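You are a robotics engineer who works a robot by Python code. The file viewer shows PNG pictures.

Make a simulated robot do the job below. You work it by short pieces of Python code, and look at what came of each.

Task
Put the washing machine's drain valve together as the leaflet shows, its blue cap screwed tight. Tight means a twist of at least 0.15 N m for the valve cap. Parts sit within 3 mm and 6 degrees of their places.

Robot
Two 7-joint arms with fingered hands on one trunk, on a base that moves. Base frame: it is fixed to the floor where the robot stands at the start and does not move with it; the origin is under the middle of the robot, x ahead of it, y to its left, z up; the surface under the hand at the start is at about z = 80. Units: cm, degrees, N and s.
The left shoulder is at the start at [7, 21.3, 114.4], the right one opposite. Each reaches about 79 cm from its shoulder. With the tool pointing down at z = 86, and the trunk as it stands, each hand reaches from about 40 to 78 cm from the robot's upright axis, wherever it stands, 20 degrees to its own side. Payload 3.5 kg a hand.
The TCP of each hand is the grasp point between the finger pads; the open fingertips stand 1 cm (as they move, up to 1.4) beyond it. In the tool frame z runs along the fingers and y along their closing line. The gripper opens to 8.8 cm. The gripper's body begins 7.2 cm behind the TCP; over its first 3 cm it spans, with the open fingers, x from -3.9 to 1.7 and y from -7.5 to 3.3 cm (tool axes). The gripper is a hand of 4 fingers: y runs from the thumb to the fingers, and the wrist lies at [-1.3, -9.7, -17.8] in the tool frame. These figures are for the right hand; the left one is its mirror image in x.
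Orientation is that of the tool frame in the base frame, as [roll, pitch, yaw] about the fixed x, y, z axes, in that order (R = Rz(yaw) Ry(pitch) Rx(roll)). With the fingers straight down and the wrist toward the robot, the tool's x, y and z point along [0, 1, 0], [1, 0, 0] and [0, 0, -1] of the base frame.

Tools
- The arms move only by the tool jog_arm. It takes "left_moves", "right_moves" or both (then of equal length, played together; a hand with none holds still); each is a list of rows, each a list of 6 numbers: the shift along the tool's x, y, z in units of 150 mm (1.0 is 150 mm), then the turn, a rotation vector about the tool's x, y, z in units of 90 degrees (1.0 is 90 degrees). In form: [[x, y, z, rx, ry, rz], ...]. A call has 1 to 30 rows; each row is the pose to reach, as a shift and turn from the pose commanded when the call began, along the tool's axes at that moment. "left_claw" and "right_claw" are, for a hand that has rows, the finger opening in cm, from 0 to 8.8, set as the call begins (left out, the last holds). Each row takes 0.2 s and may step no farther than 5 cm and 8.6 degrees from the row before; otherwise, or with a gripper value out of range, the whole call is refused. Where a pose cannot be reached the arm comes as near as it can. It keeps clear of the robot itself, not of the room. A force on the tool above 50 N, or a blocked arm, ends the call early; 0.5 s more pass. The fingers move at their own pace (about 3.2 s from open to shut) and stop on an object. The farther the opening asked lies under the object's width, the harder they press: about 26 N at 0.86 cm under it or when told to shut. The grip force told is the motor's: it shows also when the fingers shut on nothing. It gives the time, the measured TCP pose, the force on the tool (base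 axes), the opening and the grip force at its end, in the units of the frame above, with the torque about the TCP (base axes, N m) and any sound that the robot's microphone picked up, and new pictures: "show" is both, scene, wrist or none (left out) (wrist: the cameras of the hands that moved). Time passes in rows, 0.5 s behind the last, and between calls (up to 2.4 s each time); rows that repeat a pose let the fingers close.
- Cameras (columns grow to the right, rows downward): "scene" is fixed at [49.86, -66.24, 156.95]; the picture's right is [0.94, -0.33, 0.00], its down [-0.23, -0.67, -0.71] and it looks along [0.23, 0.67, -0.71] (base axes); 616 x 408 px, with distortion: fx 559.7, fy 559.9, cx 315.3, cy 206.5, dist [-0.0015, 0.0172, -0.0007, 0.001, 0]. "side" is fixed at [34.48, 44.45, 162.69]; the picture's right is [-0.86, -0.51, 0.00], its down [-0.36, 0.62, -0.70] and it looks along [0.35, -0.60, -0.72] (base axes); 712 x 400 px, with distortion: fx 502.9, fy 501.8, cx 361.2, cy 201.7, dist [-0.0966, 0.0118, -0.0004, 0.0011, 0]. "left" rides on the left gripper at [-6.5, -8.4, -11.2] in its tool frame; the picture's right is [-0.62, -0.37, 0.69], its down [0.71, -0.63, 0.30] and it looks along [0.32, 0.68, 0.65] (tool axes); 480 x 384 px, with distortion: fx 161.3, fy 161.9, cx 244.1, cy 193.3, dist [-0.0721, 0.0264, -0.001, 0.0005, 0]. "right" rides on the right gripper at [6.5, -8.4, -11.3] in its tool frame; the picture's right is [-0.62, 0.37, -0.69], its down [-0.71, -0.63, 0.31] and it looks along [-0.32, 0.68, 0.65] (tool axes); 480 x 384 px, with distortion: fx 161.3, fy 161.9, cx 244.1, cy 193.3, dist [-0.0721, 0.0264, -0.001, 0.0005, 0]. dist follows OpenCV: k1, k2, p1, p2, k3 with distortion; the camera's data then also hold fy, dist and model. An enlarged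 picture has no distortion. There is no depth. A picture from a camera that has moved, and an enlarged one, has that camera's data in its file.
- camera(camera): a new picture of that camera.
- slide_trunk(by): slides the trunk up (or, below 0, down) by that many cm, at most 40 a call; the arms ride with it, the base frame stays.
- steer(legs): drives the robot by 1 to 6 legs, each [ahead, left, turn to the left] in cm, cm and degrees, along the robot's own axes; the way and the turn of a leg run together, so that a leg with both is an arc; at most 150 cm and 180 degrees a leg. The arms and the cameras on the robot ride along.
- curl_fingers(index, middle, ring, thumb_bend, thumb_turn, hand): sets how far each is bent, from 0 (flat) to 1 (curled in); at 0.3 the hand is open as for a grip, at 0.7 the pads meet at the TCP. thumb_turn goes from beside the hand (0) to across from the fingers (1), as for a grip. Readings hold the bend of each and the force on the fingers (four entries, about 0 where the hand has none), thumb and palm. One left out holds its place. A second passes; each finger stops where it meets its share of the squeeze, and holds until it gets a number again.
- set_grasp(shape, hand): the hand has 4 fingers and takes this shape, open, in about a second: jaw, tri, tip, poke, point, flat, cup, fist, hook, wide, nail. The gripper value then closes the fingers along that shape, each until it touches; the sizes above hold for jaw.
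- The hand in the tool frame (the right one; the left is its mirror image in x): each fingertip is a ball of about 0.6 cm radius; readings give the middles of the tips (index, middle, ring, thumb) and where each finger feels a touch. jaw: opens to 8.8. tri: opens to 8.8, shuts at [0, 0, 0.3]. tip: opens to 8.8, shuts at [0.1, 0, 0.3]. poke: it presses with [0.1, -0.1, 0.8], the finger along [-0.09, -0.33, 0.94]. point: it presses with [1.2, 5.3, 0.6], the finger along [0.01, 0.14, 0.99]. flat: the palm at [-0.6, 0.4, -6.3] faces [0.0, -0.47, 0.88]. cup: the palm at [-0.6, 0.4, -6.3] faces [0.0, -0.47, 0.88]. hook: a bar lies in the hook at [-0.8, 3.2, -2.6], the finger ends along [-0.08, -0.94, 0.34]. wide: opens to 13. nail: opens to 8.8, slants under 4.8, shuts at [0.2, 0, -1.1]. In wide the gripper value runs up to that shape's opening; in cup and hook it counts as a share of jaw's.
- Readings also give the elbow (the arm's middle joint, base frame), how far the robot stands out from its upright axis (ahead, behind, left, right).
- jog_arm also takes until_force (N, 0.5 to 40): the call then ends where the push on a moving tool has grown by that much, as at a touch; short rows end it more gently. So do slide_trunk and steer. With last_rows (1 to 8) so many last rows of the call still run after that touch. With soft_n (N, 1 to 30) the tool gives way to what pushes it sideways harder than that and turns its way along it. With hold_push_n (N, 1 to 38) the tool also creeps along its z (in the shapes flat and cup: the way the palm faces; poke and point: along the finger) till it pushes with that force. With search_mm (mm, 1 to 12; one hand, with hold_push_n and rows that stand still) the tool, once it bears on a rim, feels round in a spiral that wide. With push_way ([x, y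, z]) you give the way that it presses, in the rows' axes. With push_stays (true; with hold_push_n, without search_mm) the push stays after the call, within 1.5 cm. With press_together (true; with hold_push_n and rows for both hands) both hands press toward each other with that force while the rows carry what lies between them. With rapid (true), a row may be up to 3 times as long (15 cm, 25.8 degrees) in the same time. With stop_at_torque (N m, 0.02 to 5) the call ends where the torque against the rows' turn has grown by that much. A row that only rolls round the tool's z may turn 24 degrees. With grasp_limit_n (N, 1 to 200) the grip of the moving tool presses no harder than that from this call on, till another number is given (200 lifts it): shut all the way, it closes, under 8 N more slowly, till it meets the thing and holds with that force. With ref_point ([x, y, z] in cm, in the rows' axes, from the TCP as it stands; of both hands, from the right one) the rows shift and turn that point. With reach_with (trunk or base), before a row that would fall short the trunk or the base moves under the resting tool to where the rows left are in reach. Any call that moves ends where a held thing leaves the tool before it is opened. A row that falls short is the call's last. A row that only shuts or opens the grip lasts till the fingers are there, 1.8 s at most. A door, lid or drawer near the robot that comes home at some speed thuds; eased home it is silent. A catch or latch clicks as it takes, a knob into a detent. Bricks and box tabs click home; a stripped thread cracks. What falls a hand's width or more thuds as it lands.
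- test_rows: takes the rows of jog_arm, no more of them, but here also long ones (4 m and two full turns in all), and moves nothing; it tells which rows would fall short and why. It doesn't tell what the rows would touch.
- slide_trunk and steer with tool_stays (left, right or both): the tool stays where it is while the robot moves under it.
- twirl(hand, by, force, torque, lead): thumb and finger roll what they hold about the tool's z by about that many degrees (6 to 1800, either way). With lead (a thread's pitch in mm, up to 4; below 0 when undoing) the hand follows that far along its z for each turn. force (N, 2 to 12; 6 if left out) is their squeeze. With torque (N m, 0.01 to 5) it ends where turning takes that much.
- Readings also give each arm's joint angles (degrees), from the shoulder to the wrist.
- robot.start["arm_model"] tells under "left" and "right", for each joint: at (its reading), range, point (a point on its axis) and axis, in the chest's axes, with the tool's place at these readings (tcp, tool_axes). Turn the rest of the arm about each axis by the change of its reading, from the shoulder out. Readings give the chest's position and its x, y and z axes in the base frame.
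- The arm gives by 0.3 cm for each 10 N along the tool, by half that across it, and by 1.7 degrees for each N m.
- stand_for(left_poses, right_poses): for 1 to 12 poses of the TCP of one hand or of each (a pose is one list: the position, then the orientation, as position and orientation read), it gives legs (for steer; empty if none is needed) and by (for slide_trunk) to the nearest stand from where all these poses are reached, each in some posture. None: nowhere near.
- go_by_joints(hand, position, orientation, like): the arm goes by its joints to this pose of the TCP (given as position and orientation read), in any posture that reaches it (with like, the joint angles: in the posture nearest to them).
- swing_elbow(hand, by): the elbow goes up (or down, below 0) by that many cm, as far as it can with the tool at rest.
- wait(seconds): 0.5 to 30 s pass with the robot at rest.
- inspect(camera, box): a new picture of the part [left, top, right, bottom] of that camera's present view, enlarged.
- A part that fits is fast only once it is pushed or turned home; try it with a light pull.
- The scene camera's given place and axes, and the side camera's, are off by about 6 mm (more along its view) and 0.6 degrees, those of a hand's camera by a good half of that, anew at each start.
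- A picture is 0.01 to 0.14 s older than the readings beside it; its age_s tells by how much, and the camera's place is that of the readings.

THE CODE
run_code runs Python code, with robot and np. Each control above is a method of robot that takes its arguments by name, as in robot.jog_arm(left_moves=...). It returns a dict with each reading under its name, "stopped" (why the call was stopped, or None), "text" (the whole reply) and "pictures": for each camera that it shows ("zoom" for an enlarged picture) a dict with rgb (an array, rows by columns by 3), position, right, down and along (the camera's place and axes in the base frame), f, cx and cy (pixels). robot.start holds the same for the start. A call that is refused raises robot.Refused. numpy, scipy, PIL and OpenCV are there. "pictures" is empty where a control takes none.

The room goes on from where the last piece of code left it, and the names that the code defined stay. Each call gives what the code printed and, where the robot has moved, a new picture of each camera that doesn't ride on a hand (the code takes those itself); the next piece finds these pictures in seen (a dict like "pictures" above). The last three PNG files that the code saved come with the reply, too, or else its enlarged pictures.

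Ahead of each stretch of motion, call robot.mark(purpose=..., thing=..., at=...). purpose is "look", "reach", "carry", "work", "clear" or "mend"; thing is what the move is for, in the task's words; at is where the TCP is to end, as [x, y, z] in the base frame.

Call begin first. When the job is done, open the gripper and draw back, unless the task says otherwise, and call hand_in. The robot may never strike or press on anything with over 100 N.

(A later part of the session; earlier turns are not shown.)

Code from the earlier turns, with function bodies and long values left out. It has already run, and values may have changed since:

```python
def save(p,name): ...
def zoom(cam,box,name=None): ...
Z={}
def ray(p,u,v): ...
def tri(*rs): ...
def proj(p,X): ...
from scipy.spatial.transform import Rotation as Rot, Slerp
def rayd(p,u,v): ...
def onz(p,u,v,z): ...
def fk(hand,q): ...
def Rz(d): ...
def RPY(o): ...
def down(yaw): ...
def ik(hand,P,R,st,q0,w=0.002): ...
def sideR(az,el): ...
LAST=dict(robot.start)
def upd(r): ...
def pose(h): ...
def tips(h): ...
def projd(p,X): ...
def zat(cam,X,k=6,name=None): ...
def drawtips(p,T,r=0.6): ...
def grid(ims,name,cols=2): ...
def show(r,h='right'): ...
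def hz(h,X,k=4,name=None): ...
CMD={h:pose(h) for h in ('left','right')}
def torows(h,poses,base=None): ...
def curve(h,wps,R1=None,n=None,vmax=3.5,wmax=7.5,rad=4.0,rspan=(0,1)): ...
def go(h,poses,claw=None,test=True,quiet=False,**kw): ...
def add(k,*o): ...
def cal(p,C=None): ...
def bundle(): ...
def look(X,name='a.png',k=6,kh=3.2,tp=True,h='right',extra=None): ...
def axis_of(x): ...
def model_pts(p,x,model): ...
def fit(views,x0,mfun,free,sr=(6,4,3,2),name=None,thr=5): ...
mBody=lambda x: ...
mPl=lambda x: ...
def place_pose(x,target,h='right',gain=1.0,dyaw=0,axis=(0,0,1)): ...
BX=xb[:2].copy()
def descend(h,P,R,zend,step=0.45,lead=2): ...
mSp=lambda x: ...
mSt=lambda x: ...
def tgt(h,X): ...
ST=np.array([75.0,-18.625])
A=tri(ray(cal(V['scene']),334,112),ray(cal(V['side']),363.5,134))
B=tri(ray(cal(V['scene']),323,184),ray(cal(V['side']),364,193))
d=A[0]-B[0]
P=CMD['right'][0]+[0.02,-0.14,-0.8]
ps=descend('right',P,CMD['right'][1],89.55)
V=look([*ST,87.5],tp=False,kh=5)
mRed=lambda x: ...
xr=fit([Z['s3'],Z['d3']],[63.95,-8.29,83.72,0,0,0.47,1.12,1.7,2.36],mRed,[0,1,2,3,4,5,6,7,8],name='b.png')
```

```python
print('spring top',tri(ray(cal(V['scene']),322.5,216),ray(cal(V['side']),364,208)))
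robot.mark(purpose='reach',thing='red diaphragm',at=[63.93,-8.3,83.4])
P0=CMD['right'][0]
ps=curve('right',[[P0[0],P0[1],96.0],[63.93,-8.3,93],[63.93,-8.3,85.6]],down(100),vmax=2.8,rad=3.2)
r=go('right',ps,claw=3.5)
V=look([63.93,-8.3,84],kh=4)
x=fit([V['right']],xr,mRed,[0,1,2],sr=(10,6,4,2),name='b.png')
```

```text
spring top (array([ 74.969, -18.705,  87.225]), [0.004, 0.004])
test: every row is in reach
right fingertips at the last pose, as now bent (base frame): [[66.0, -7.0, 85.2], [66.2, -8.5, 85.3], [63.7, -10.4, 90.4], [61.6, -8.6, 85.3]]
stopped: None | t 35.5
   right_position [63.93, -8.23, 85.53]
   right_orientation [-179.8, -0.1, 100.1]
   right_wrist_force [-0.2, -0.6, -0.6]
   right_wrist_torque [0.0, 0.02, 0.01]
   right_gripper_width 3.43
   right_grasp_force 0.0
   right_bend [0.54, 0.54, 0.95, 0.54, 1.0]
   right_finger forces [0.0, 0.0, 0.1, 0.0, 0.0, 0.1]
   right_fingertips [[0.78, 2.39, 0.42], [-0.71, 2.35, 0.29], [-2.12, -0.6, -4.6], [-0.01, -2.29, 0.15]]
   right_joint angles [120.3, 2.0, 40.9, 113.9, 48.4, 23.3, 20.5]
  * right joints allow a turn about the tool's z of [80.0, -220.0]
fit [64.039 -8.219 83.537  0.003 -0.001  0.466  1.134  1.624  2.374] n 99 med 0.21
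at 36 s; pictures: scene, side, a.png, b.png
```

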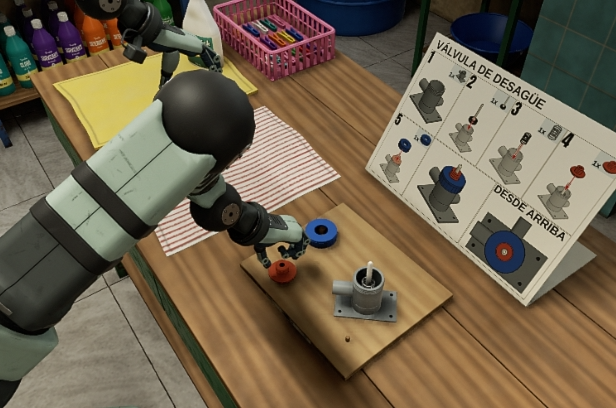

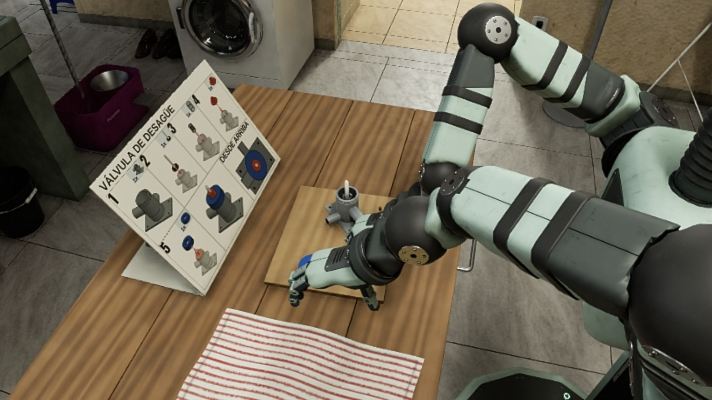

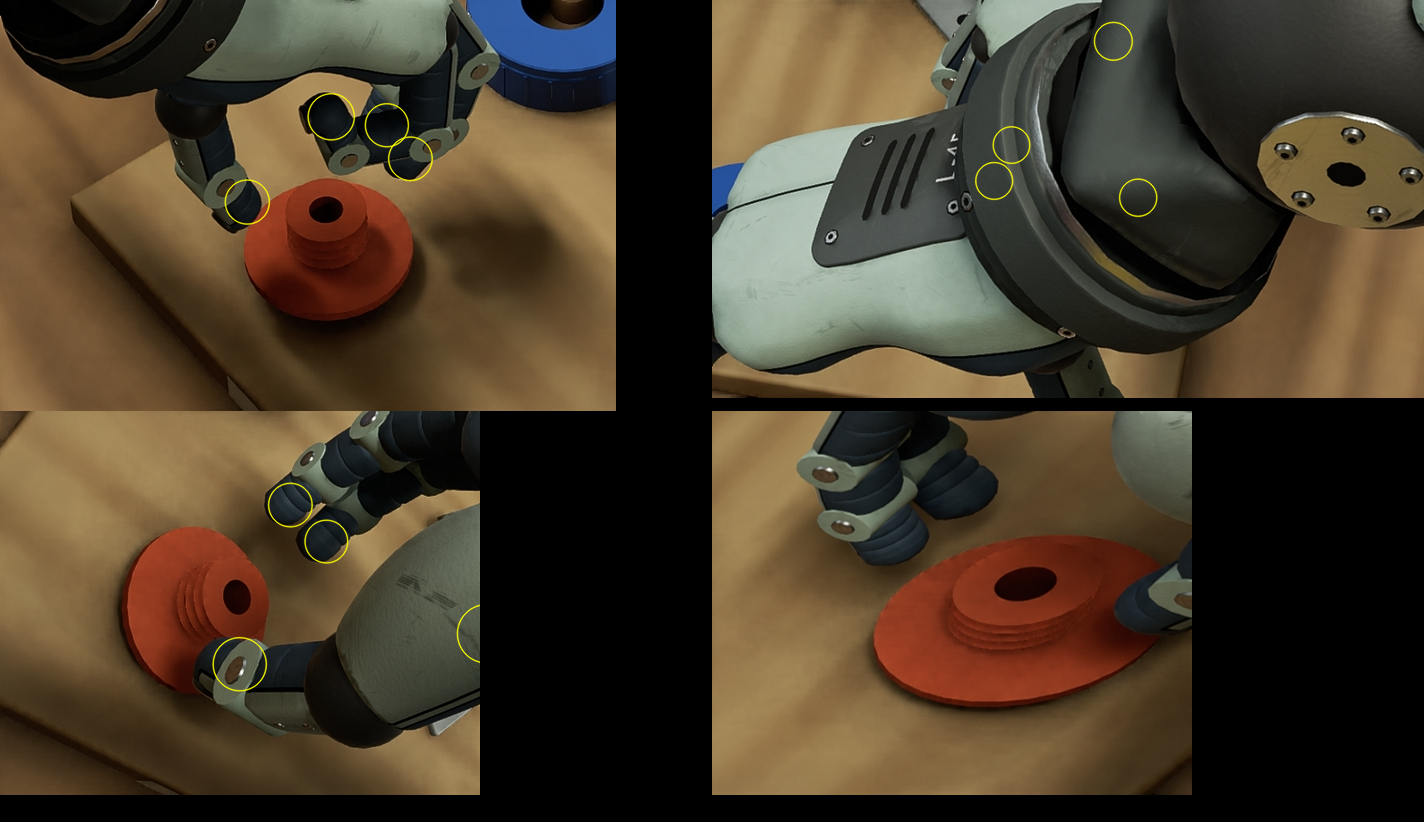

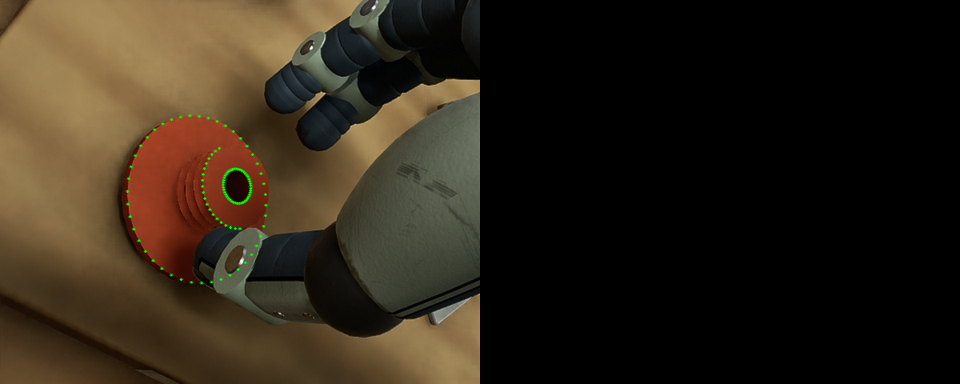

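```python
V2={c:zat(c,[*BX,89]) for c in('scene','side')}
xst=fit(list(V2.values()),[*BX,91.8,0,0],lambda x:[('l',-0.6,-3.2,0.405,30)],[0,1,3,4])
ps=curve('right',[[63.96,-8.29,83.42]],n=4)
r=go('right',ps,claw=3.1,test=False,quiet=True); print(LAST['right_position'],LAST['right_wrist_force'],LAST['right_finger forces'])
r=go('right',[CMD['right']]*2,claw=0,test=False,grasp_limit_n=8)
V=look([63.93,-8.3,83],kh=4,tp=False)
xr1=fit([V['right'],V['scene']],xr,mRed,[0,1,2,3,4],sr=(10,6,4,2),name='b.png')
```

```text
fit [ 74.999 -18.615  91.8     0.001  -0.006] n 120 med 0.22
[63.87, -8.08, 83.34] [-0.5, 0.3, -0.9] [0.0, 0.1, 0.0, 0.1, 0.0, 0.1]
stopped: None | t 38.4
   right_position [63.85, -8.12, 83.33]
   right_orientation [-179.8, -0.1, 100.1]
   right_wrist_force [0.6, 0.3, -0.3]
   right_mean force [0.01, 0.31, 0.06]
   right_wrist_torque [-0.01, 0.01, -0.01]
   right_gripper_width 1.55
   right_grasp_force 7.4
   right_bend [0.66, 0.64, 0.99, 0.61, 1.0]
   right_finger forces [3.1, 4.7, 0.0, 0.1, 7.6, 0.0]
   right_fingertips [[0.71, 1.05, 0.36], [-0.82, 1.27, 0.33], [-2.15, -0.68, -5.12], [-0.01, -1.45, 0.29]]
   right_touch [[0.37, 0.79, 0.3], [-0.68, 0.9, 0.33], None, [-0.07, -1.1, 0.17]]
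   right_joint angles [117.0, 0.9, 39.3, 112.1, 47.3, 25.7, 20.3]
  * right joints allow a turn about the tool's z of [80.0, -240.0]
fit [63.769 -8.487 83.896  0.036  0.011  0.466  1.134  1.624  2.374] n 163 med 0.43
at 38 s; pictures: scene, side, a.png, b.png
```

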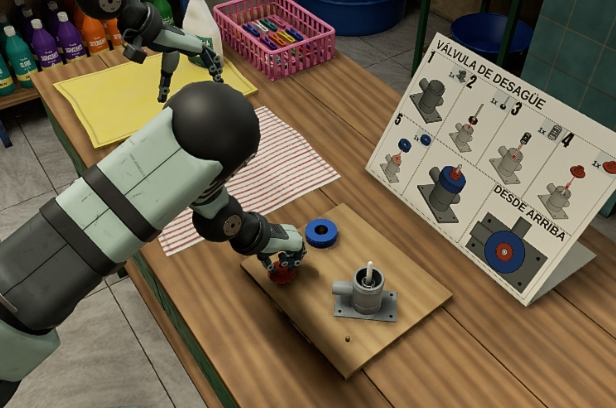

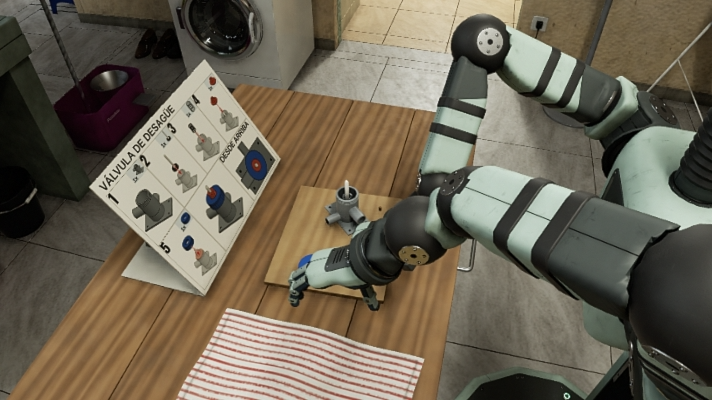

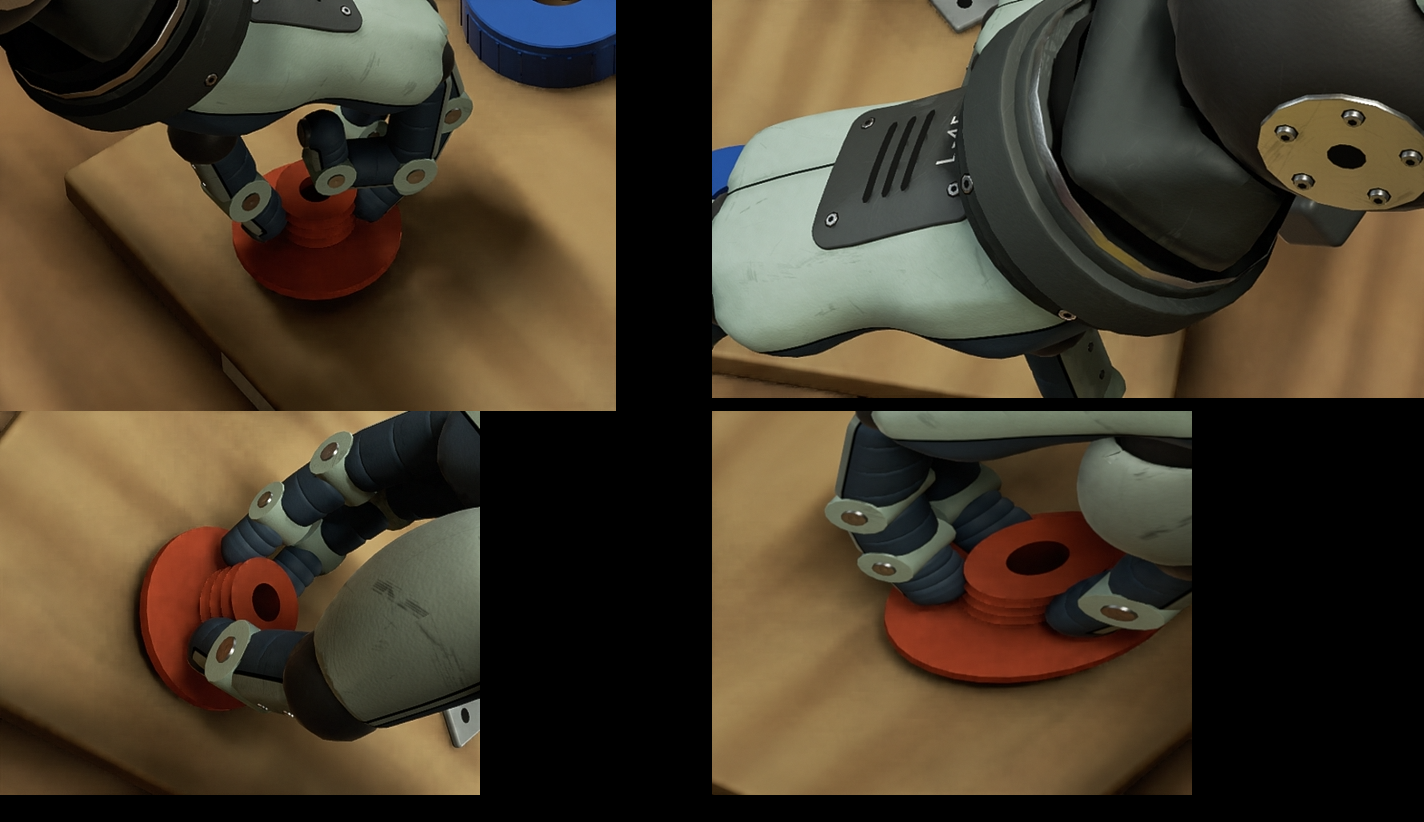

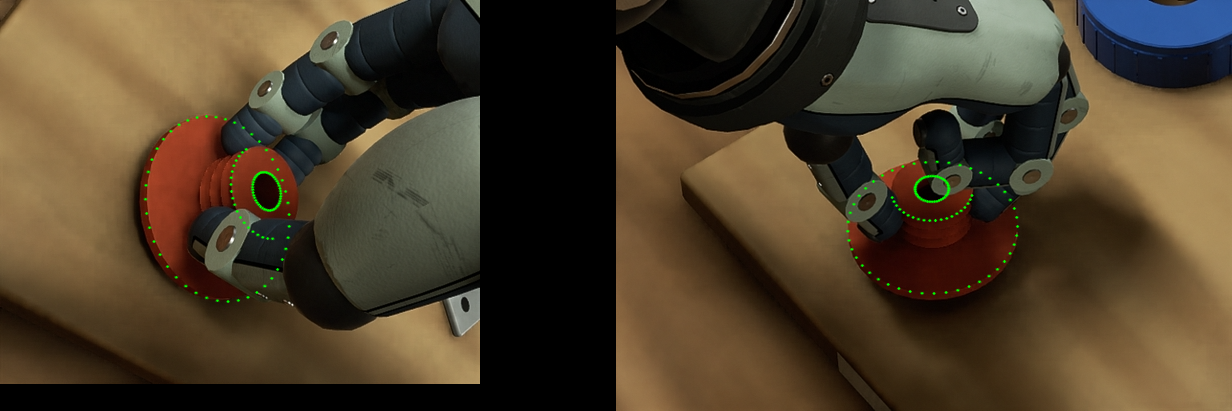

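```python
xg=xr1.copy(); xg[:3]=pose('right')[0]+[-0.15,-0.1,0.38]
P,R=place_pose(xg,[*ST,95.35],gain=0.8); print(P)
robot.mark(purpose='carry',thing='red diaphragm over the stem onto the body',at=[float(P[0]),float(P[1]),89.7])
P0=CMD['right'][0]
ps=curve('right',[[P0[0],P0[1],90],[P[0]-4,P[1]+4,P[2]+1.2],P],R,rspan=(0.15,0.8),vmax=2.8,rad=4.5)
r=go('right',ps)
V=look([*ST,93],tp=False,kh=4)
x=xr.copy(); x[:5]=[*ST,95.35,0,0]
mRed2=lambda x:[('c',0,x[5],'all'),('c',0,x[6],'front'),('c',-x[7],x[8],'all'),('c',-x[7]-0.28,x[8],'front')]
xr2=fit([V['scene'],V['side']],x,mRed2,[0,1,2,3,4],sr=(12,8,6,4,3,2,2),name='b.png')
```

```text
[ 75.271 -18.692  95.065]
test: every row is in reach
right fingertips at the last pose, as now bent (base frame): [[76.2, -17.7, 94.7], [76.7, -19.2, 94.7], [74.9, -20.8, 100.1], [73.8, -18.9, 94.8]]
stopped: None | t 41.5
   right_position [75.21, -18.6, 94.97]
   right_orientation [178.6, -0.3, 100.1]
   right_wrist_force [-0.1, -0.9, -0.8]
   right_wrist_torque [0.0, 0.0, -0.01]
   right_gripper_width 1.28
   right_grasp_force 7.7
   right_bend [0.66, 0.63, 1.0, 0.63, 1.0]
   right_finger forces [2.7, 4.4, 0.0, 0.0, 6.8, 0.0]
   right_fingertips [[0.71, 1.05, 0.36], [-0.8, 1.25, 0.41], [-2.08, -0.47, -5.45], [0.04, -1.5, 0.26]]
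   right_touch [[0.39, 0.77, 0.29], [-0.74, 0.87, 0.44], None, [-0.09, -1.08, 0.3]]
   right_joint angles [133.3, 25.2, 32.5, 106.6, 37.9, 10.2, -10.9]
  * right joints allow a turn about the tool's z of [100.0, -250.0]
fit [ 75.132 -18.783  95.18   -0.028  -0.046   0.466   1.134   1.624   2.374] n 230 med 0.24
at 41 s; pictures: scene, side, a.png, b.png
```

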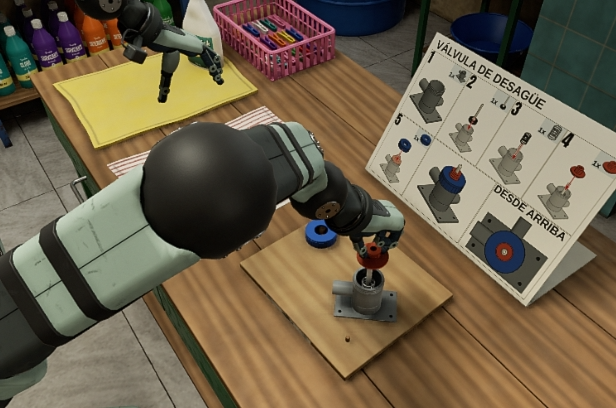

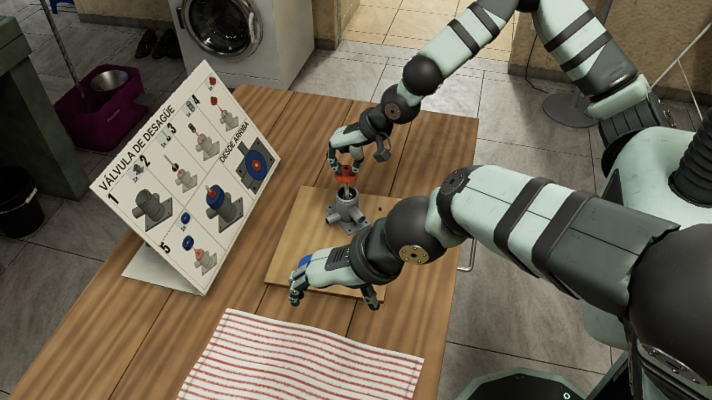

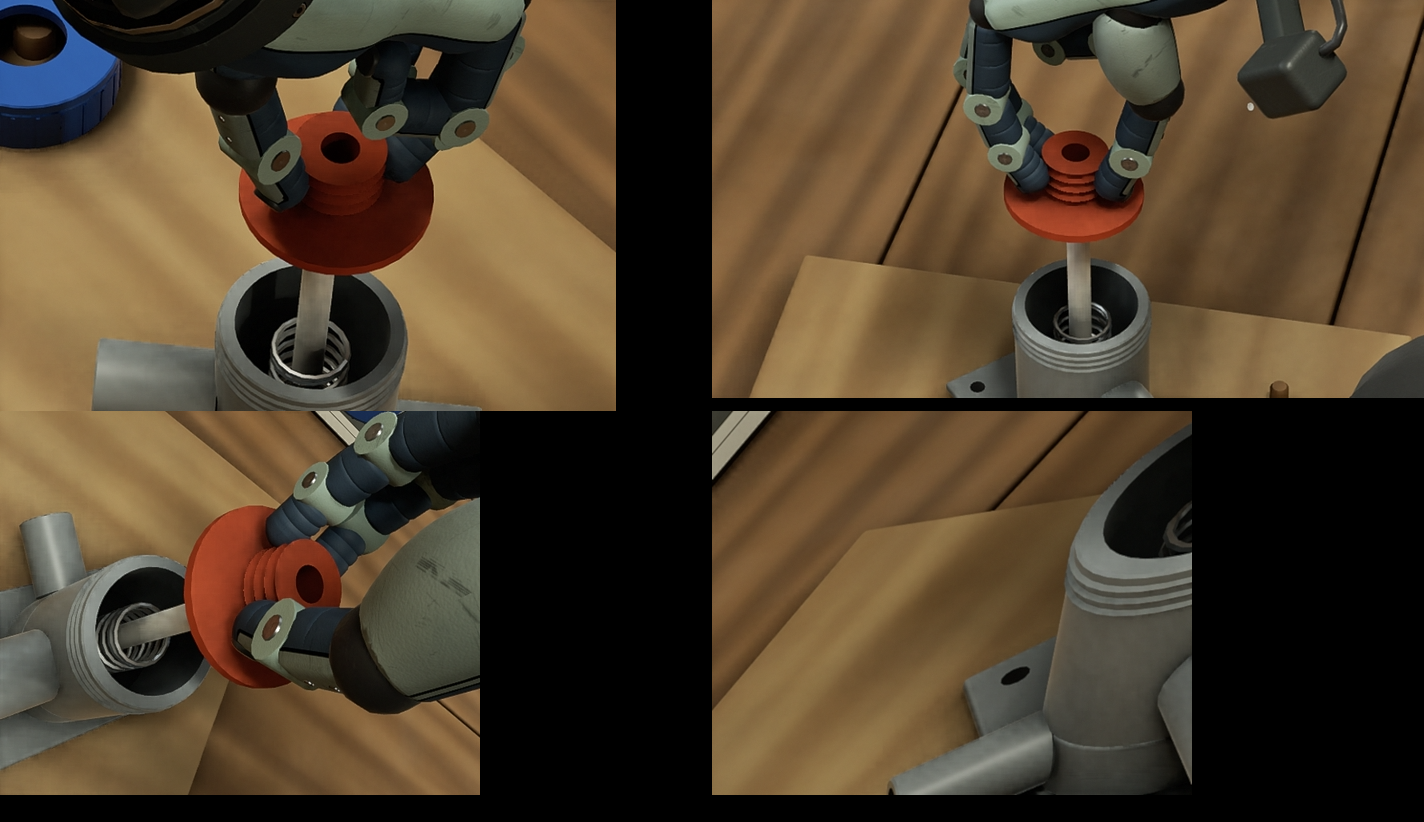

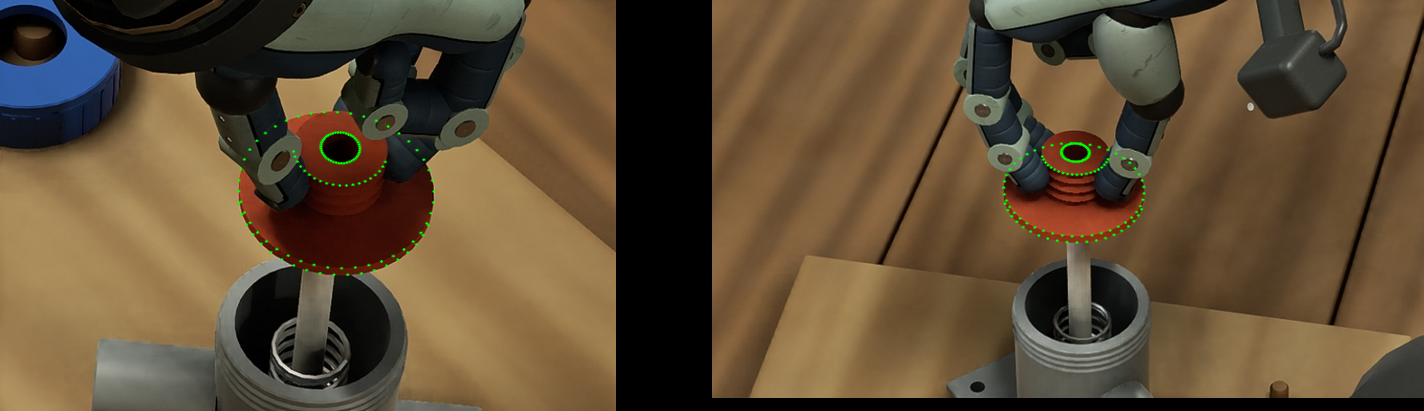

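```python
P,R=place_pose(xr2,[*ST,94.8])
r=go('right',curve('right',[P],R,n=3),test=False)
V=look([*ST,93],tp=False,kh=4)
x=xr.copy(); x[:5]=[*ST,94.8,0,0]
xr3=fit([V['scene'],V['side']],x,mRed2,[0,1,2,3,4],sr=(10,8,6,4,3,2,2),name='a.png')
```

```text
stopped: None | t 42.5
   right_position [75.21, -18.47, 94.51]
   right_orientation [-179.7, 1.9, 100.1]
   right_wrist_force [0.3, -0.1, -1.0]
   right_wrist_torque [-0.04, 0.0, 0.01]
   right_gripper_width 1.28
   right_grasp_force 8.5
   right_bend [0.66, 0.63, 1.0, 0.63, 1.0]
   right_finger forces [2.8, 4.3, 0.0, 0.1, 6.9, 0.0]
   right_fingertips [[0.71, 1.05, 0.36], [-0.8, 1.25, 0.41], [-2.08, -0.47, -5.45], [0.04, -1.5, 0.26]]
   right_touch [[0.37, 0.8, 0.31], [-0.67, 0.92, 0.42], None, [-0.07, -1.05, 0.29]]
   right_joint angles [132.7, 22.8, 32.7, 104.9, 39.7, 7.8, -10.7]
  * right joints allow a turn about the tool's z of [90.0, -160.0]
fit [ 75.024 -18.683  94.843  -0.002   0.001   0.466   1.134   1.624   2.374] n 225 med 0.23
at 43 s; pictures: scene, side, a.png
```

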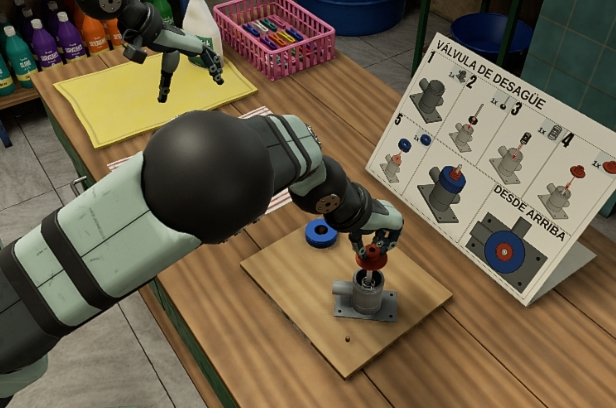

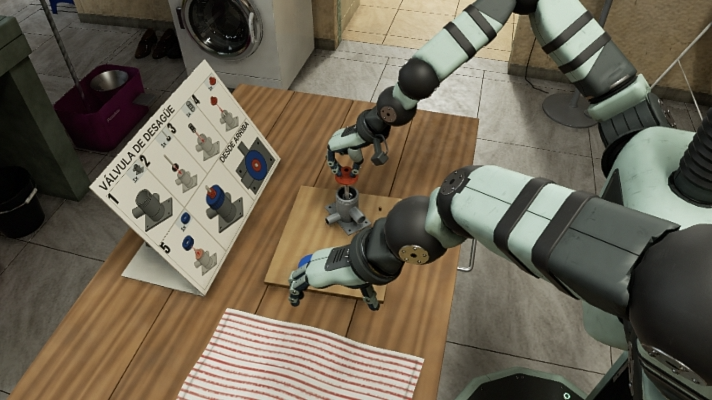

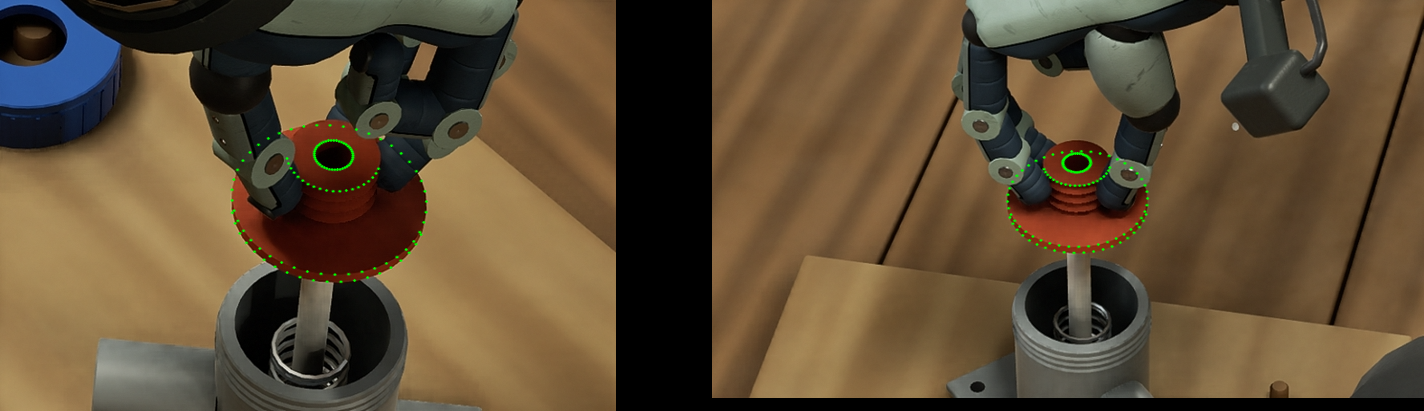

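```python
P0,R=CMD['right']
ps=[(P0+[-0.04,0.03,-dz],R) for dz in [0.2,0.45,0.7,1.0,1.4,1.85,2.3,2.75,3.2,3.6,3.95,4.25,4.5,4.7,4.85,5.0]]
r=go('right',ps,test=False,until_force=3.5)
V=look([*ST,89.5],tp=False,kh=4)
x=xr.copy(); x[:5]=[*BX,xr3[2]+pose('right')[0][2]-94.51,0,0]
xr4=fit([V['scene'],V['side']],x,mRed2,[0,1,2,3,4],sr=(8,6,4,3,2,2),name='b.png')
```

```text
stopped: None | t 46.1
   right_position [75.09, -18.54, 89.8]
   right_orientation [-179.7, 1.9, 100.1]
   right_wrist_force [0.1, 0.4, 1.8]
   right_wrist_torque [-0.02, 0.0, 0.03]
   right_gripper_width 1.38
   right_grasp_force 8.1
   right_bend [0.65, 0.63, 1.0, 0.62, 1.0]
   right_finger forces [2.8, 5.5, 0.0, 0.0, 7.8, 0.0]
   right_fingertips [[0.71, 1.05, 0.36], [-0.77, 1.23, 0.43], [-2.07, -0.32, -5.46], [0.02, -1.49, 0.21]]
   right_touch [[0.4, 0.81, 0.32], [-0.57, 0.85, 0.38], None, [-0.15, -1.12, 0.18]]
   right_joint angles [126.1, 21.8, 31.0, 104.0, 36.2, 13.7, -10.3]
  * right joints allow a turn about the tool's z of [90.0, -150.0]
fit [ 75.013 -18.647  90.101   0.005  -0.003   0.466   1.134   1.624   2.374] n 197 med 0.26
at 46 s; pictures: scene, side, a.png, b.png
```

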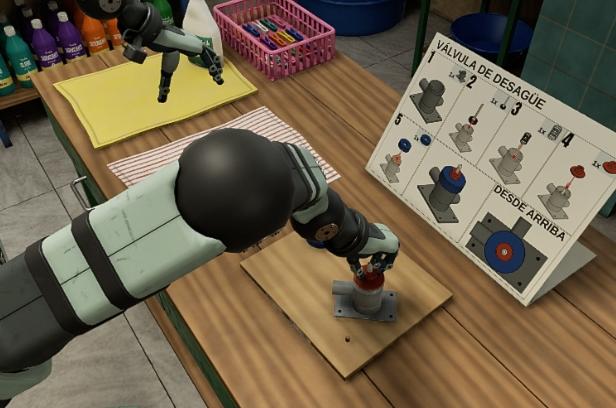

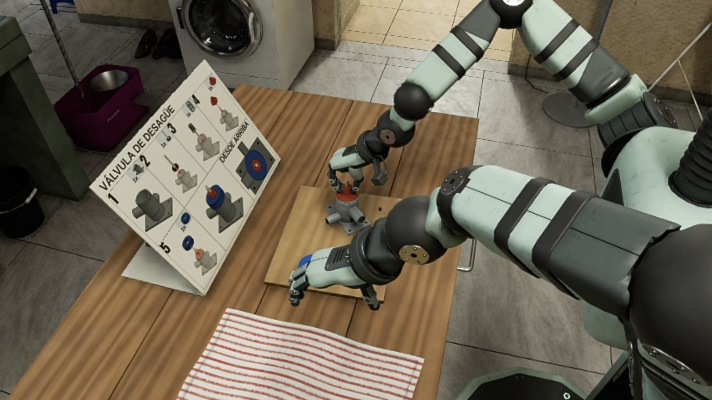

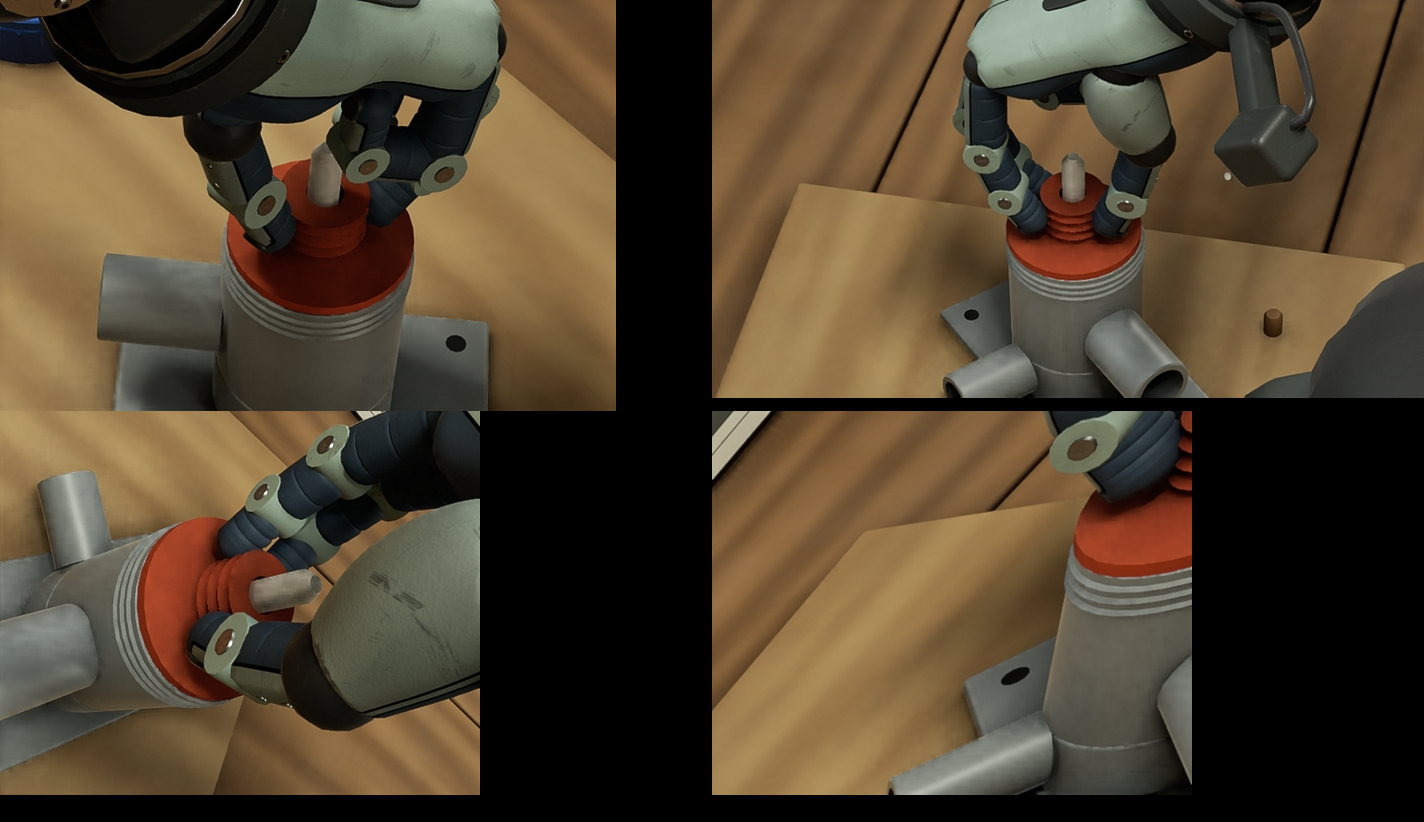

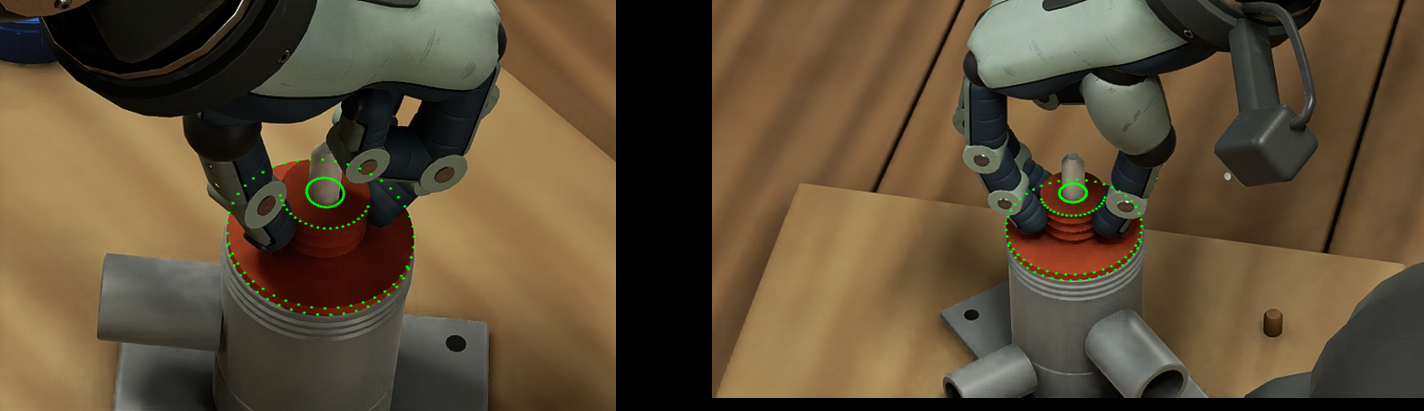

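```python
mCap=lambda x:[('c',0,x[5],'all'),('c',0,x[6],'all'),('c',-x[7],x[8],'front')]
xc=fit([Z['s1'],Z['d1']],[73.0,-2.385,83.055,0,0,1.24,2.8,2.05,2.87],mCap,[0,1,2,3,4,5,6,7,8],name='b.png',sr=(4,3,2,2))
robot.mark(purpose='clear',thing='red diaphragm',at=[75.0,-18.6,94.5])
r=go('right',[CMD['right']],claw=3.0,test=False,quiet=True); print(LAST['right_gripper_width'],LAST['right_finger forces'])
robot.mark(purpose='reach',thing='blue cap',at=[float(xc[0]),float(xc[1]),82.45])
P0=CMD['right'][0]
ps=curve('right',[[P0[0],P0[1],96.3],[xc[0],xc[1],93],[xc[0],xc[1],85.0]],down(110),vmax=2.8,rad=3.2,rspan=(0.15,0.85))
r=go('right',ps,claw=7.2)
V=look([xc[0],xc[1],83.5],kh=3)
V2={c:zat(c,[*BX,88]) for c in('scene','side')}
xr5=fit(list(V2.values()),xr4,mRed2,[0,1,2,3,4],name='c.png')
```

```text
fit [73.013 -2.405 83.068  0.001 -0.004  1.228  2.842  1.877  2.807] n 214 med 0.48
3.12 [0.1, 0.0, 0.1, 0.1, 0.0, 0.0]
test: every row is in reach
right fingertips at the last pose, as now bent (base frame): [[74.7, -0.9, 84.6], [75.2, -2.2, 84.6], [73.1, -4.5, 89.6], [70.9, -3.1, 84.8]]
stopped: None | t 51.0
   right_position [72.85, -2.18, 85.03]
   right_orientation [-179.8, 0.1, 110.1]
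   right_wrist_force [-0.5, 0.8, 0.0]
   right_wrist_torque [-0.02, -0.03, 0.01]
   right_gripper_width 7.2
   right_grasp_force 0.0
   right_bend [0.37, 0.37, 0.95, 0.38, 0.98]
   right_finger forces [0.0, 0.0, 0.0, 0.0, 0.0, 0.1]
   right_fingertips [[0.84, 4.26, 0.39], [-0.72, 4.2, 0.25], [-2.12, -0.5, -4.68], [0.0, -4.29, 0.19]]
   right_joint angles [112.9, -0.3, 37.7, 86.2, 34.4, 10.8, -6.3]
  * right joints allow a turn about the tool's z of [50.0, -110.0]
fit [ 75.005 -18.648  90.098   0.004  -0.001   0.466   1.134   1.624   2.374] n 144 med 0.3
at 51 s; pictures: scene, side, b.png, a.png, c.png
```

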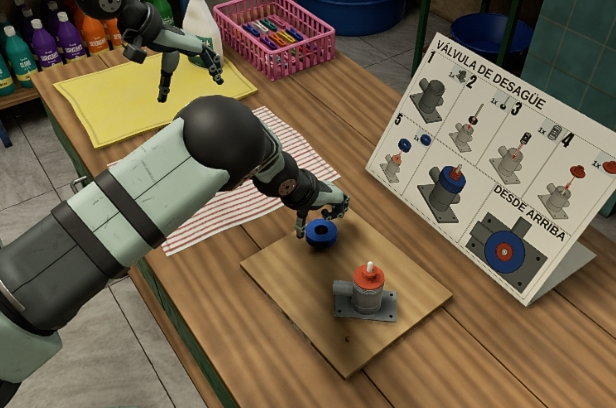

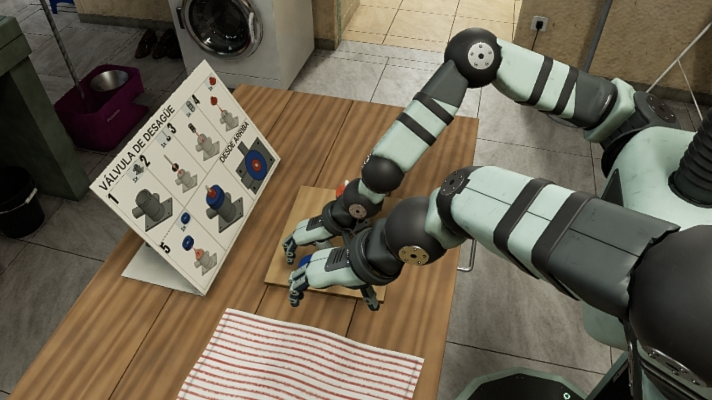

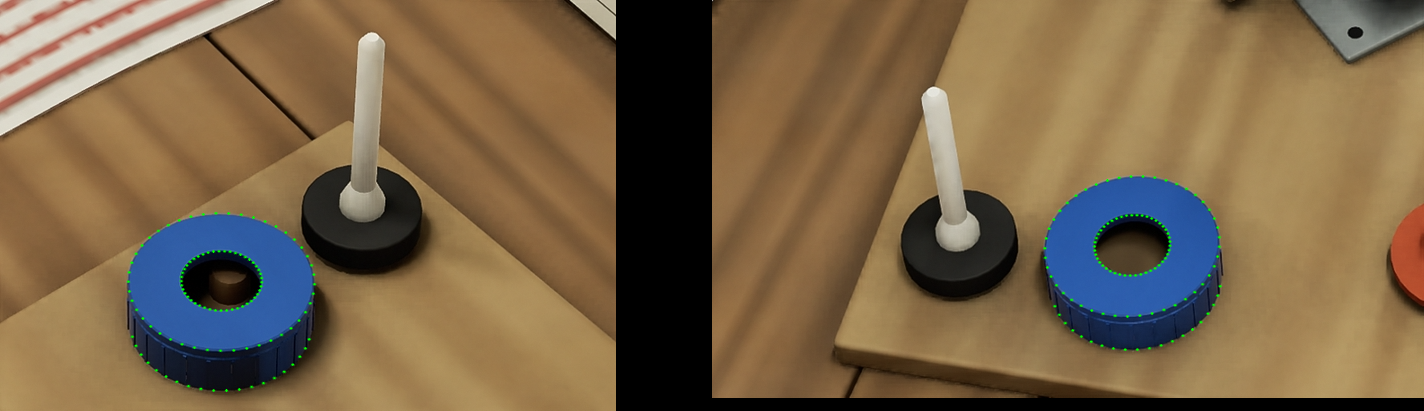

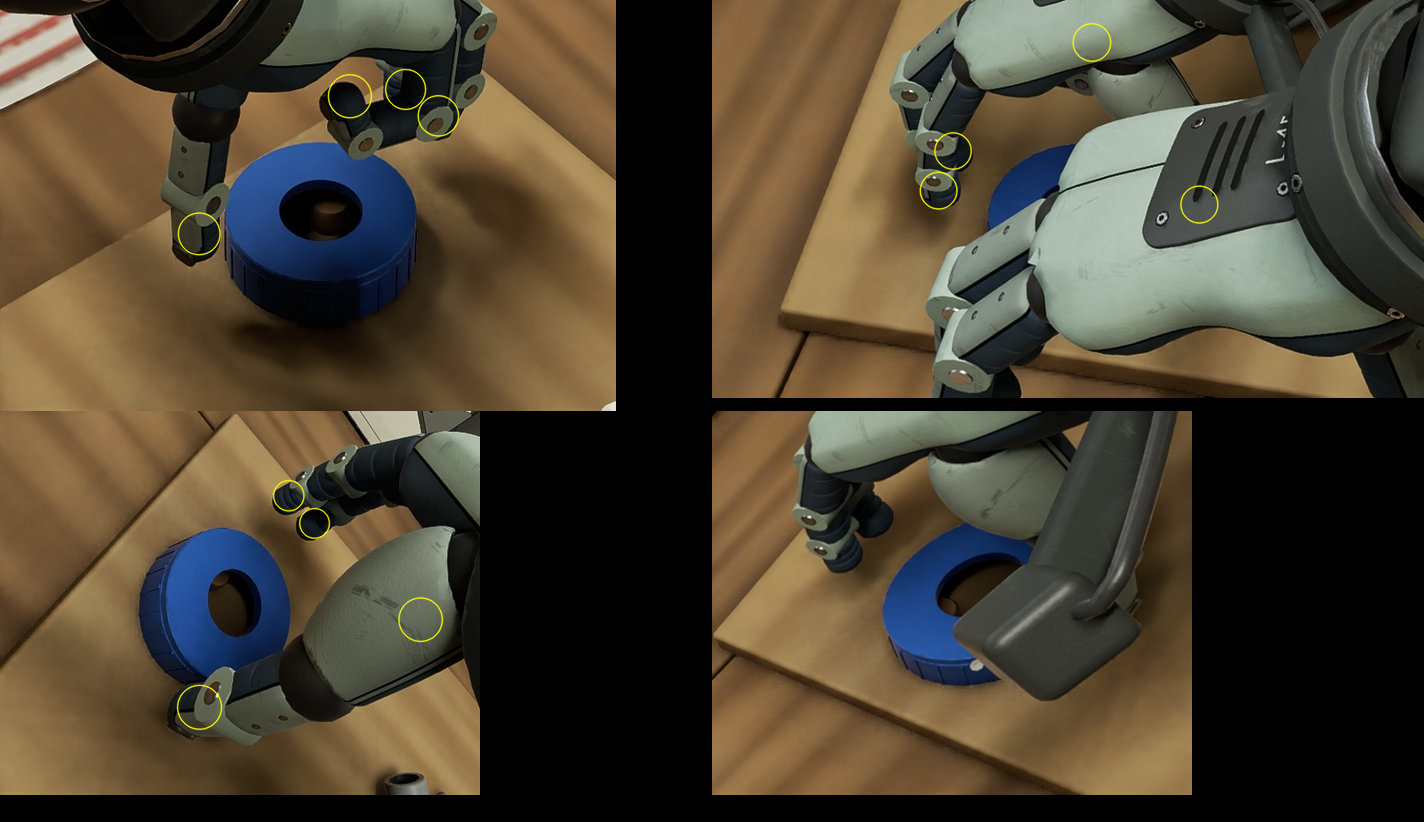

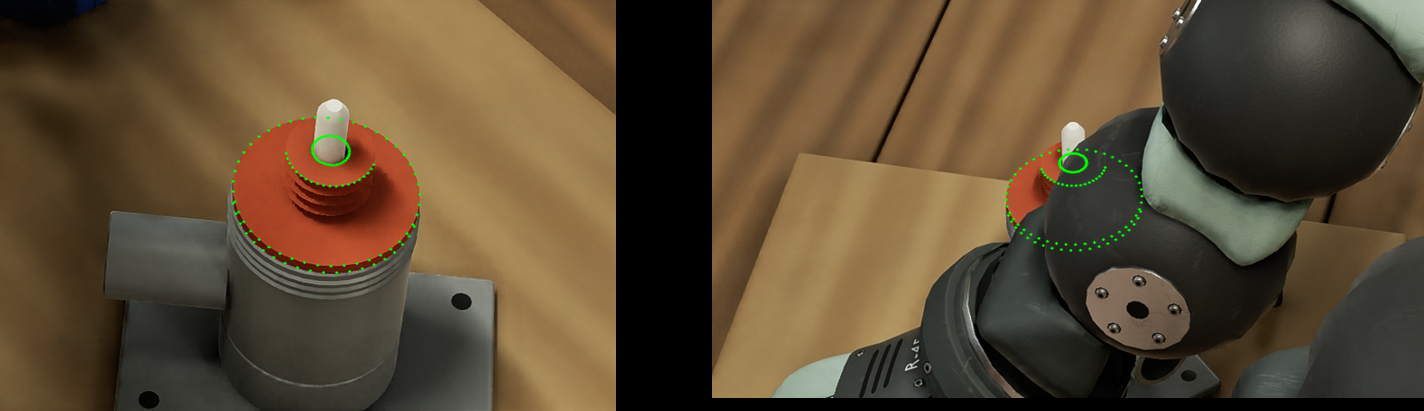

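```python
mCapT=lambda x:[('c',0,x[5],'all'),('c',0,x[6],'all')]
x=fit([V['right']],xc,mCapT,[0,1],sr=(10,6,4,2)); P,R=pose('right'); print('cap in tool',R.T@(x[:3]-P))
x=fit([V['right']],x,mCapT,[0,1,2],sr=(4,2)); print('cap in tool',R.T@(x[:3]-P))
AZ=154.1; u=np.array([np.cos(np.radians(AZ)),np.sin(np.radians(AZ)),0])
o,d=ray(cal(Z['d2']),382,255); n=np.array([-u[1],u[0],0]); t=(np.r_[BX,0]-o)@n/(d@n); E=o+t*d; print('pipe end',E,(E-np.r_[BX,0])@u)
RL=sideR(AZ,20); GL=np.r_[BX,E[2]]+4.85*u+[0,0,0.2]; print(GL, Rot.from_matrix(RL).as_euler('xyz',degrees=True))
CMD['left']=pose('left')
psl=curve('left',[GL-RL[:,2]*9+[0,0,3],GL-RL[:,2]*3],RL,rspan=(0,0.85),rad=5)
t=go('left',psl,test='only'); print(len(psl))
st=(15.6,-14.52,15.4,114.47); q=np.array(LAST['left_joint angles'])
for P,R in psl:
    q,e,pts=ik('left',P,R,st,q); print(P.round(1),q.round(),round(e,2),pts[3].round(),pts[5].round())
```

```text
fit [72.986 -2.415 83.068  0.001 -0.004  1.228  2.842  1.877  2.807] n 83 med 0.38
cap in tool [-0.264  0.054  1.962]
fit [73.044 -2.431 82.984  0.001 -0.004  1.228  2.842  1.877  2.807] n 82 med 0.47
cap in tool [-0.299  0.103  2.046]
pipe end [ 69.945 -16.232  85.081] 5.58676294951286
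[ 70.607 -16.554  85.281] [-180.    70.   154.1]
test: left hand would fall short: row 12, 13, 14, 15, 16, 17, 18, 19, 20 (row 12: the arm would meet the robot's body; short by 1.0 cm and 2.0 degrees; another posture of the arm reaches the last pose; with reach_with the robot looks for a place from which the rows are in reach)
left fingertips at the las
20
[ 56.2  13.6 106.1] [159.  25.  35. 125.  42.  -4.  -2.] 0.0 [ 25.  22. 139.] [ 46.  12. 124.]
[ 56.4  12.9 105.7] [159.  25.  35. 126.  41.  -2.   1.] 0.0 [ 25.  22. 139.] [ 46.  12. 123.]
[ 56.7  11.9 105.1] [157.  24.  36. 128.  41.   1.   5.] 0.0 [ 26.  21. 139.] [ 46.  11. 122.]
[ 57.   10.4 104.3] [156.  23.  37. 129.  40.   5.  11.] 0.0 [ 27.  21. 139.] [ 46.  10. 121.]
[ 57.5   8.7 103.4] [153.  22.  39. 131.  40.  11.  19.] 0.0 [ 28.  21. 139.] [ 45.   9. 120.]
[ 58.    6.8 102.3] [151.  19.  40. 133.  40.  17.  28.] 0.0 [ 30.  19. 138.] [ 45.   7. 118.]
[ 58.5   4.6 101.1] [147.  14.  42. 134.  41.  24.  39.] 0.0 [ 32.  18. 138.] [ 45.   6. 116.]
[59.1  2.3 99.8] [144.   7.  43. 134.  44.  31.  53.] 0.0 [ 34.  15. 137.] [ 44.   4. 113.]
[59.7 -0.1 98.5] [140.  -1.  45. 133.  49.  37.  70.] 0.0 [ 37.  11. 136.] [ 44.   1. 111.]
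[60.4 -2.6 97.1] [136. -11.  46. 131.  57.  41.  89.] 0.0 [ 39.   6. 134.] [ 43.  -1. 108.]
[61.  -5.  95.7] [131. -21.  47. 127.  67.  43. 108.] 0.0 [ 40.   1. 131.] [ 43.  -4. 106.]
[61.6 -7.4 94.4] [119. -21.  51. 120.  82.  46. 116.] 0.66 [ 43.   2. 126.] [ 44.  -6. 103.]
[62.2 -9.7 93.1] [114. -21.  52. 112.  82.  49. 116.] 2.62 [ 44.   2. 124.] [ 45.  -8. 102.]
[ 63.1 -11.7  91.7] [106. -21.  52. 104.  82.  54. 115.] 4.1 [ 45.   3. 120.] [47. -9. 99.]
[ 64.2 -13.1  90.3] [ 96. -21.  54.  92.  82.  63. 111.] 4.78 [ 46.   3. 115.] [ 48. -12.  96.]
[ 65.4 -14.   89. ] [ 60.  -6.  91.  89.  79. 105.  64.] 0.0 [ 42.   8. 100.] [ 46. -15.  94.]
[ 66.5 -14.6  87.9] [65. -9. 84. 84. 76. 99. 69.] 0.0 [ 43.   7. 102.] [ 47. -16.  93.]
[ 67.3 -15.   87. ] [ 68. -12.  78.  81.  72.  94.  71.] 0.0 [ 44.   6. 104.] [ 48. -16.  92.]
[ 67.9 -15.2  86.5] [ 70. -14.  74.  78.  70.  91.  72.] 0.0 [ 44.   5. 104.] [ 48. -16.  91.]
[ 68.1 -15.3  86.3] [ 71. -14.  73.  78.  69.  90.  72.] 0.0 [ 44.   5. 105.] [ 48. -17.  91.]
at 51 s; pictures: scene, side
```

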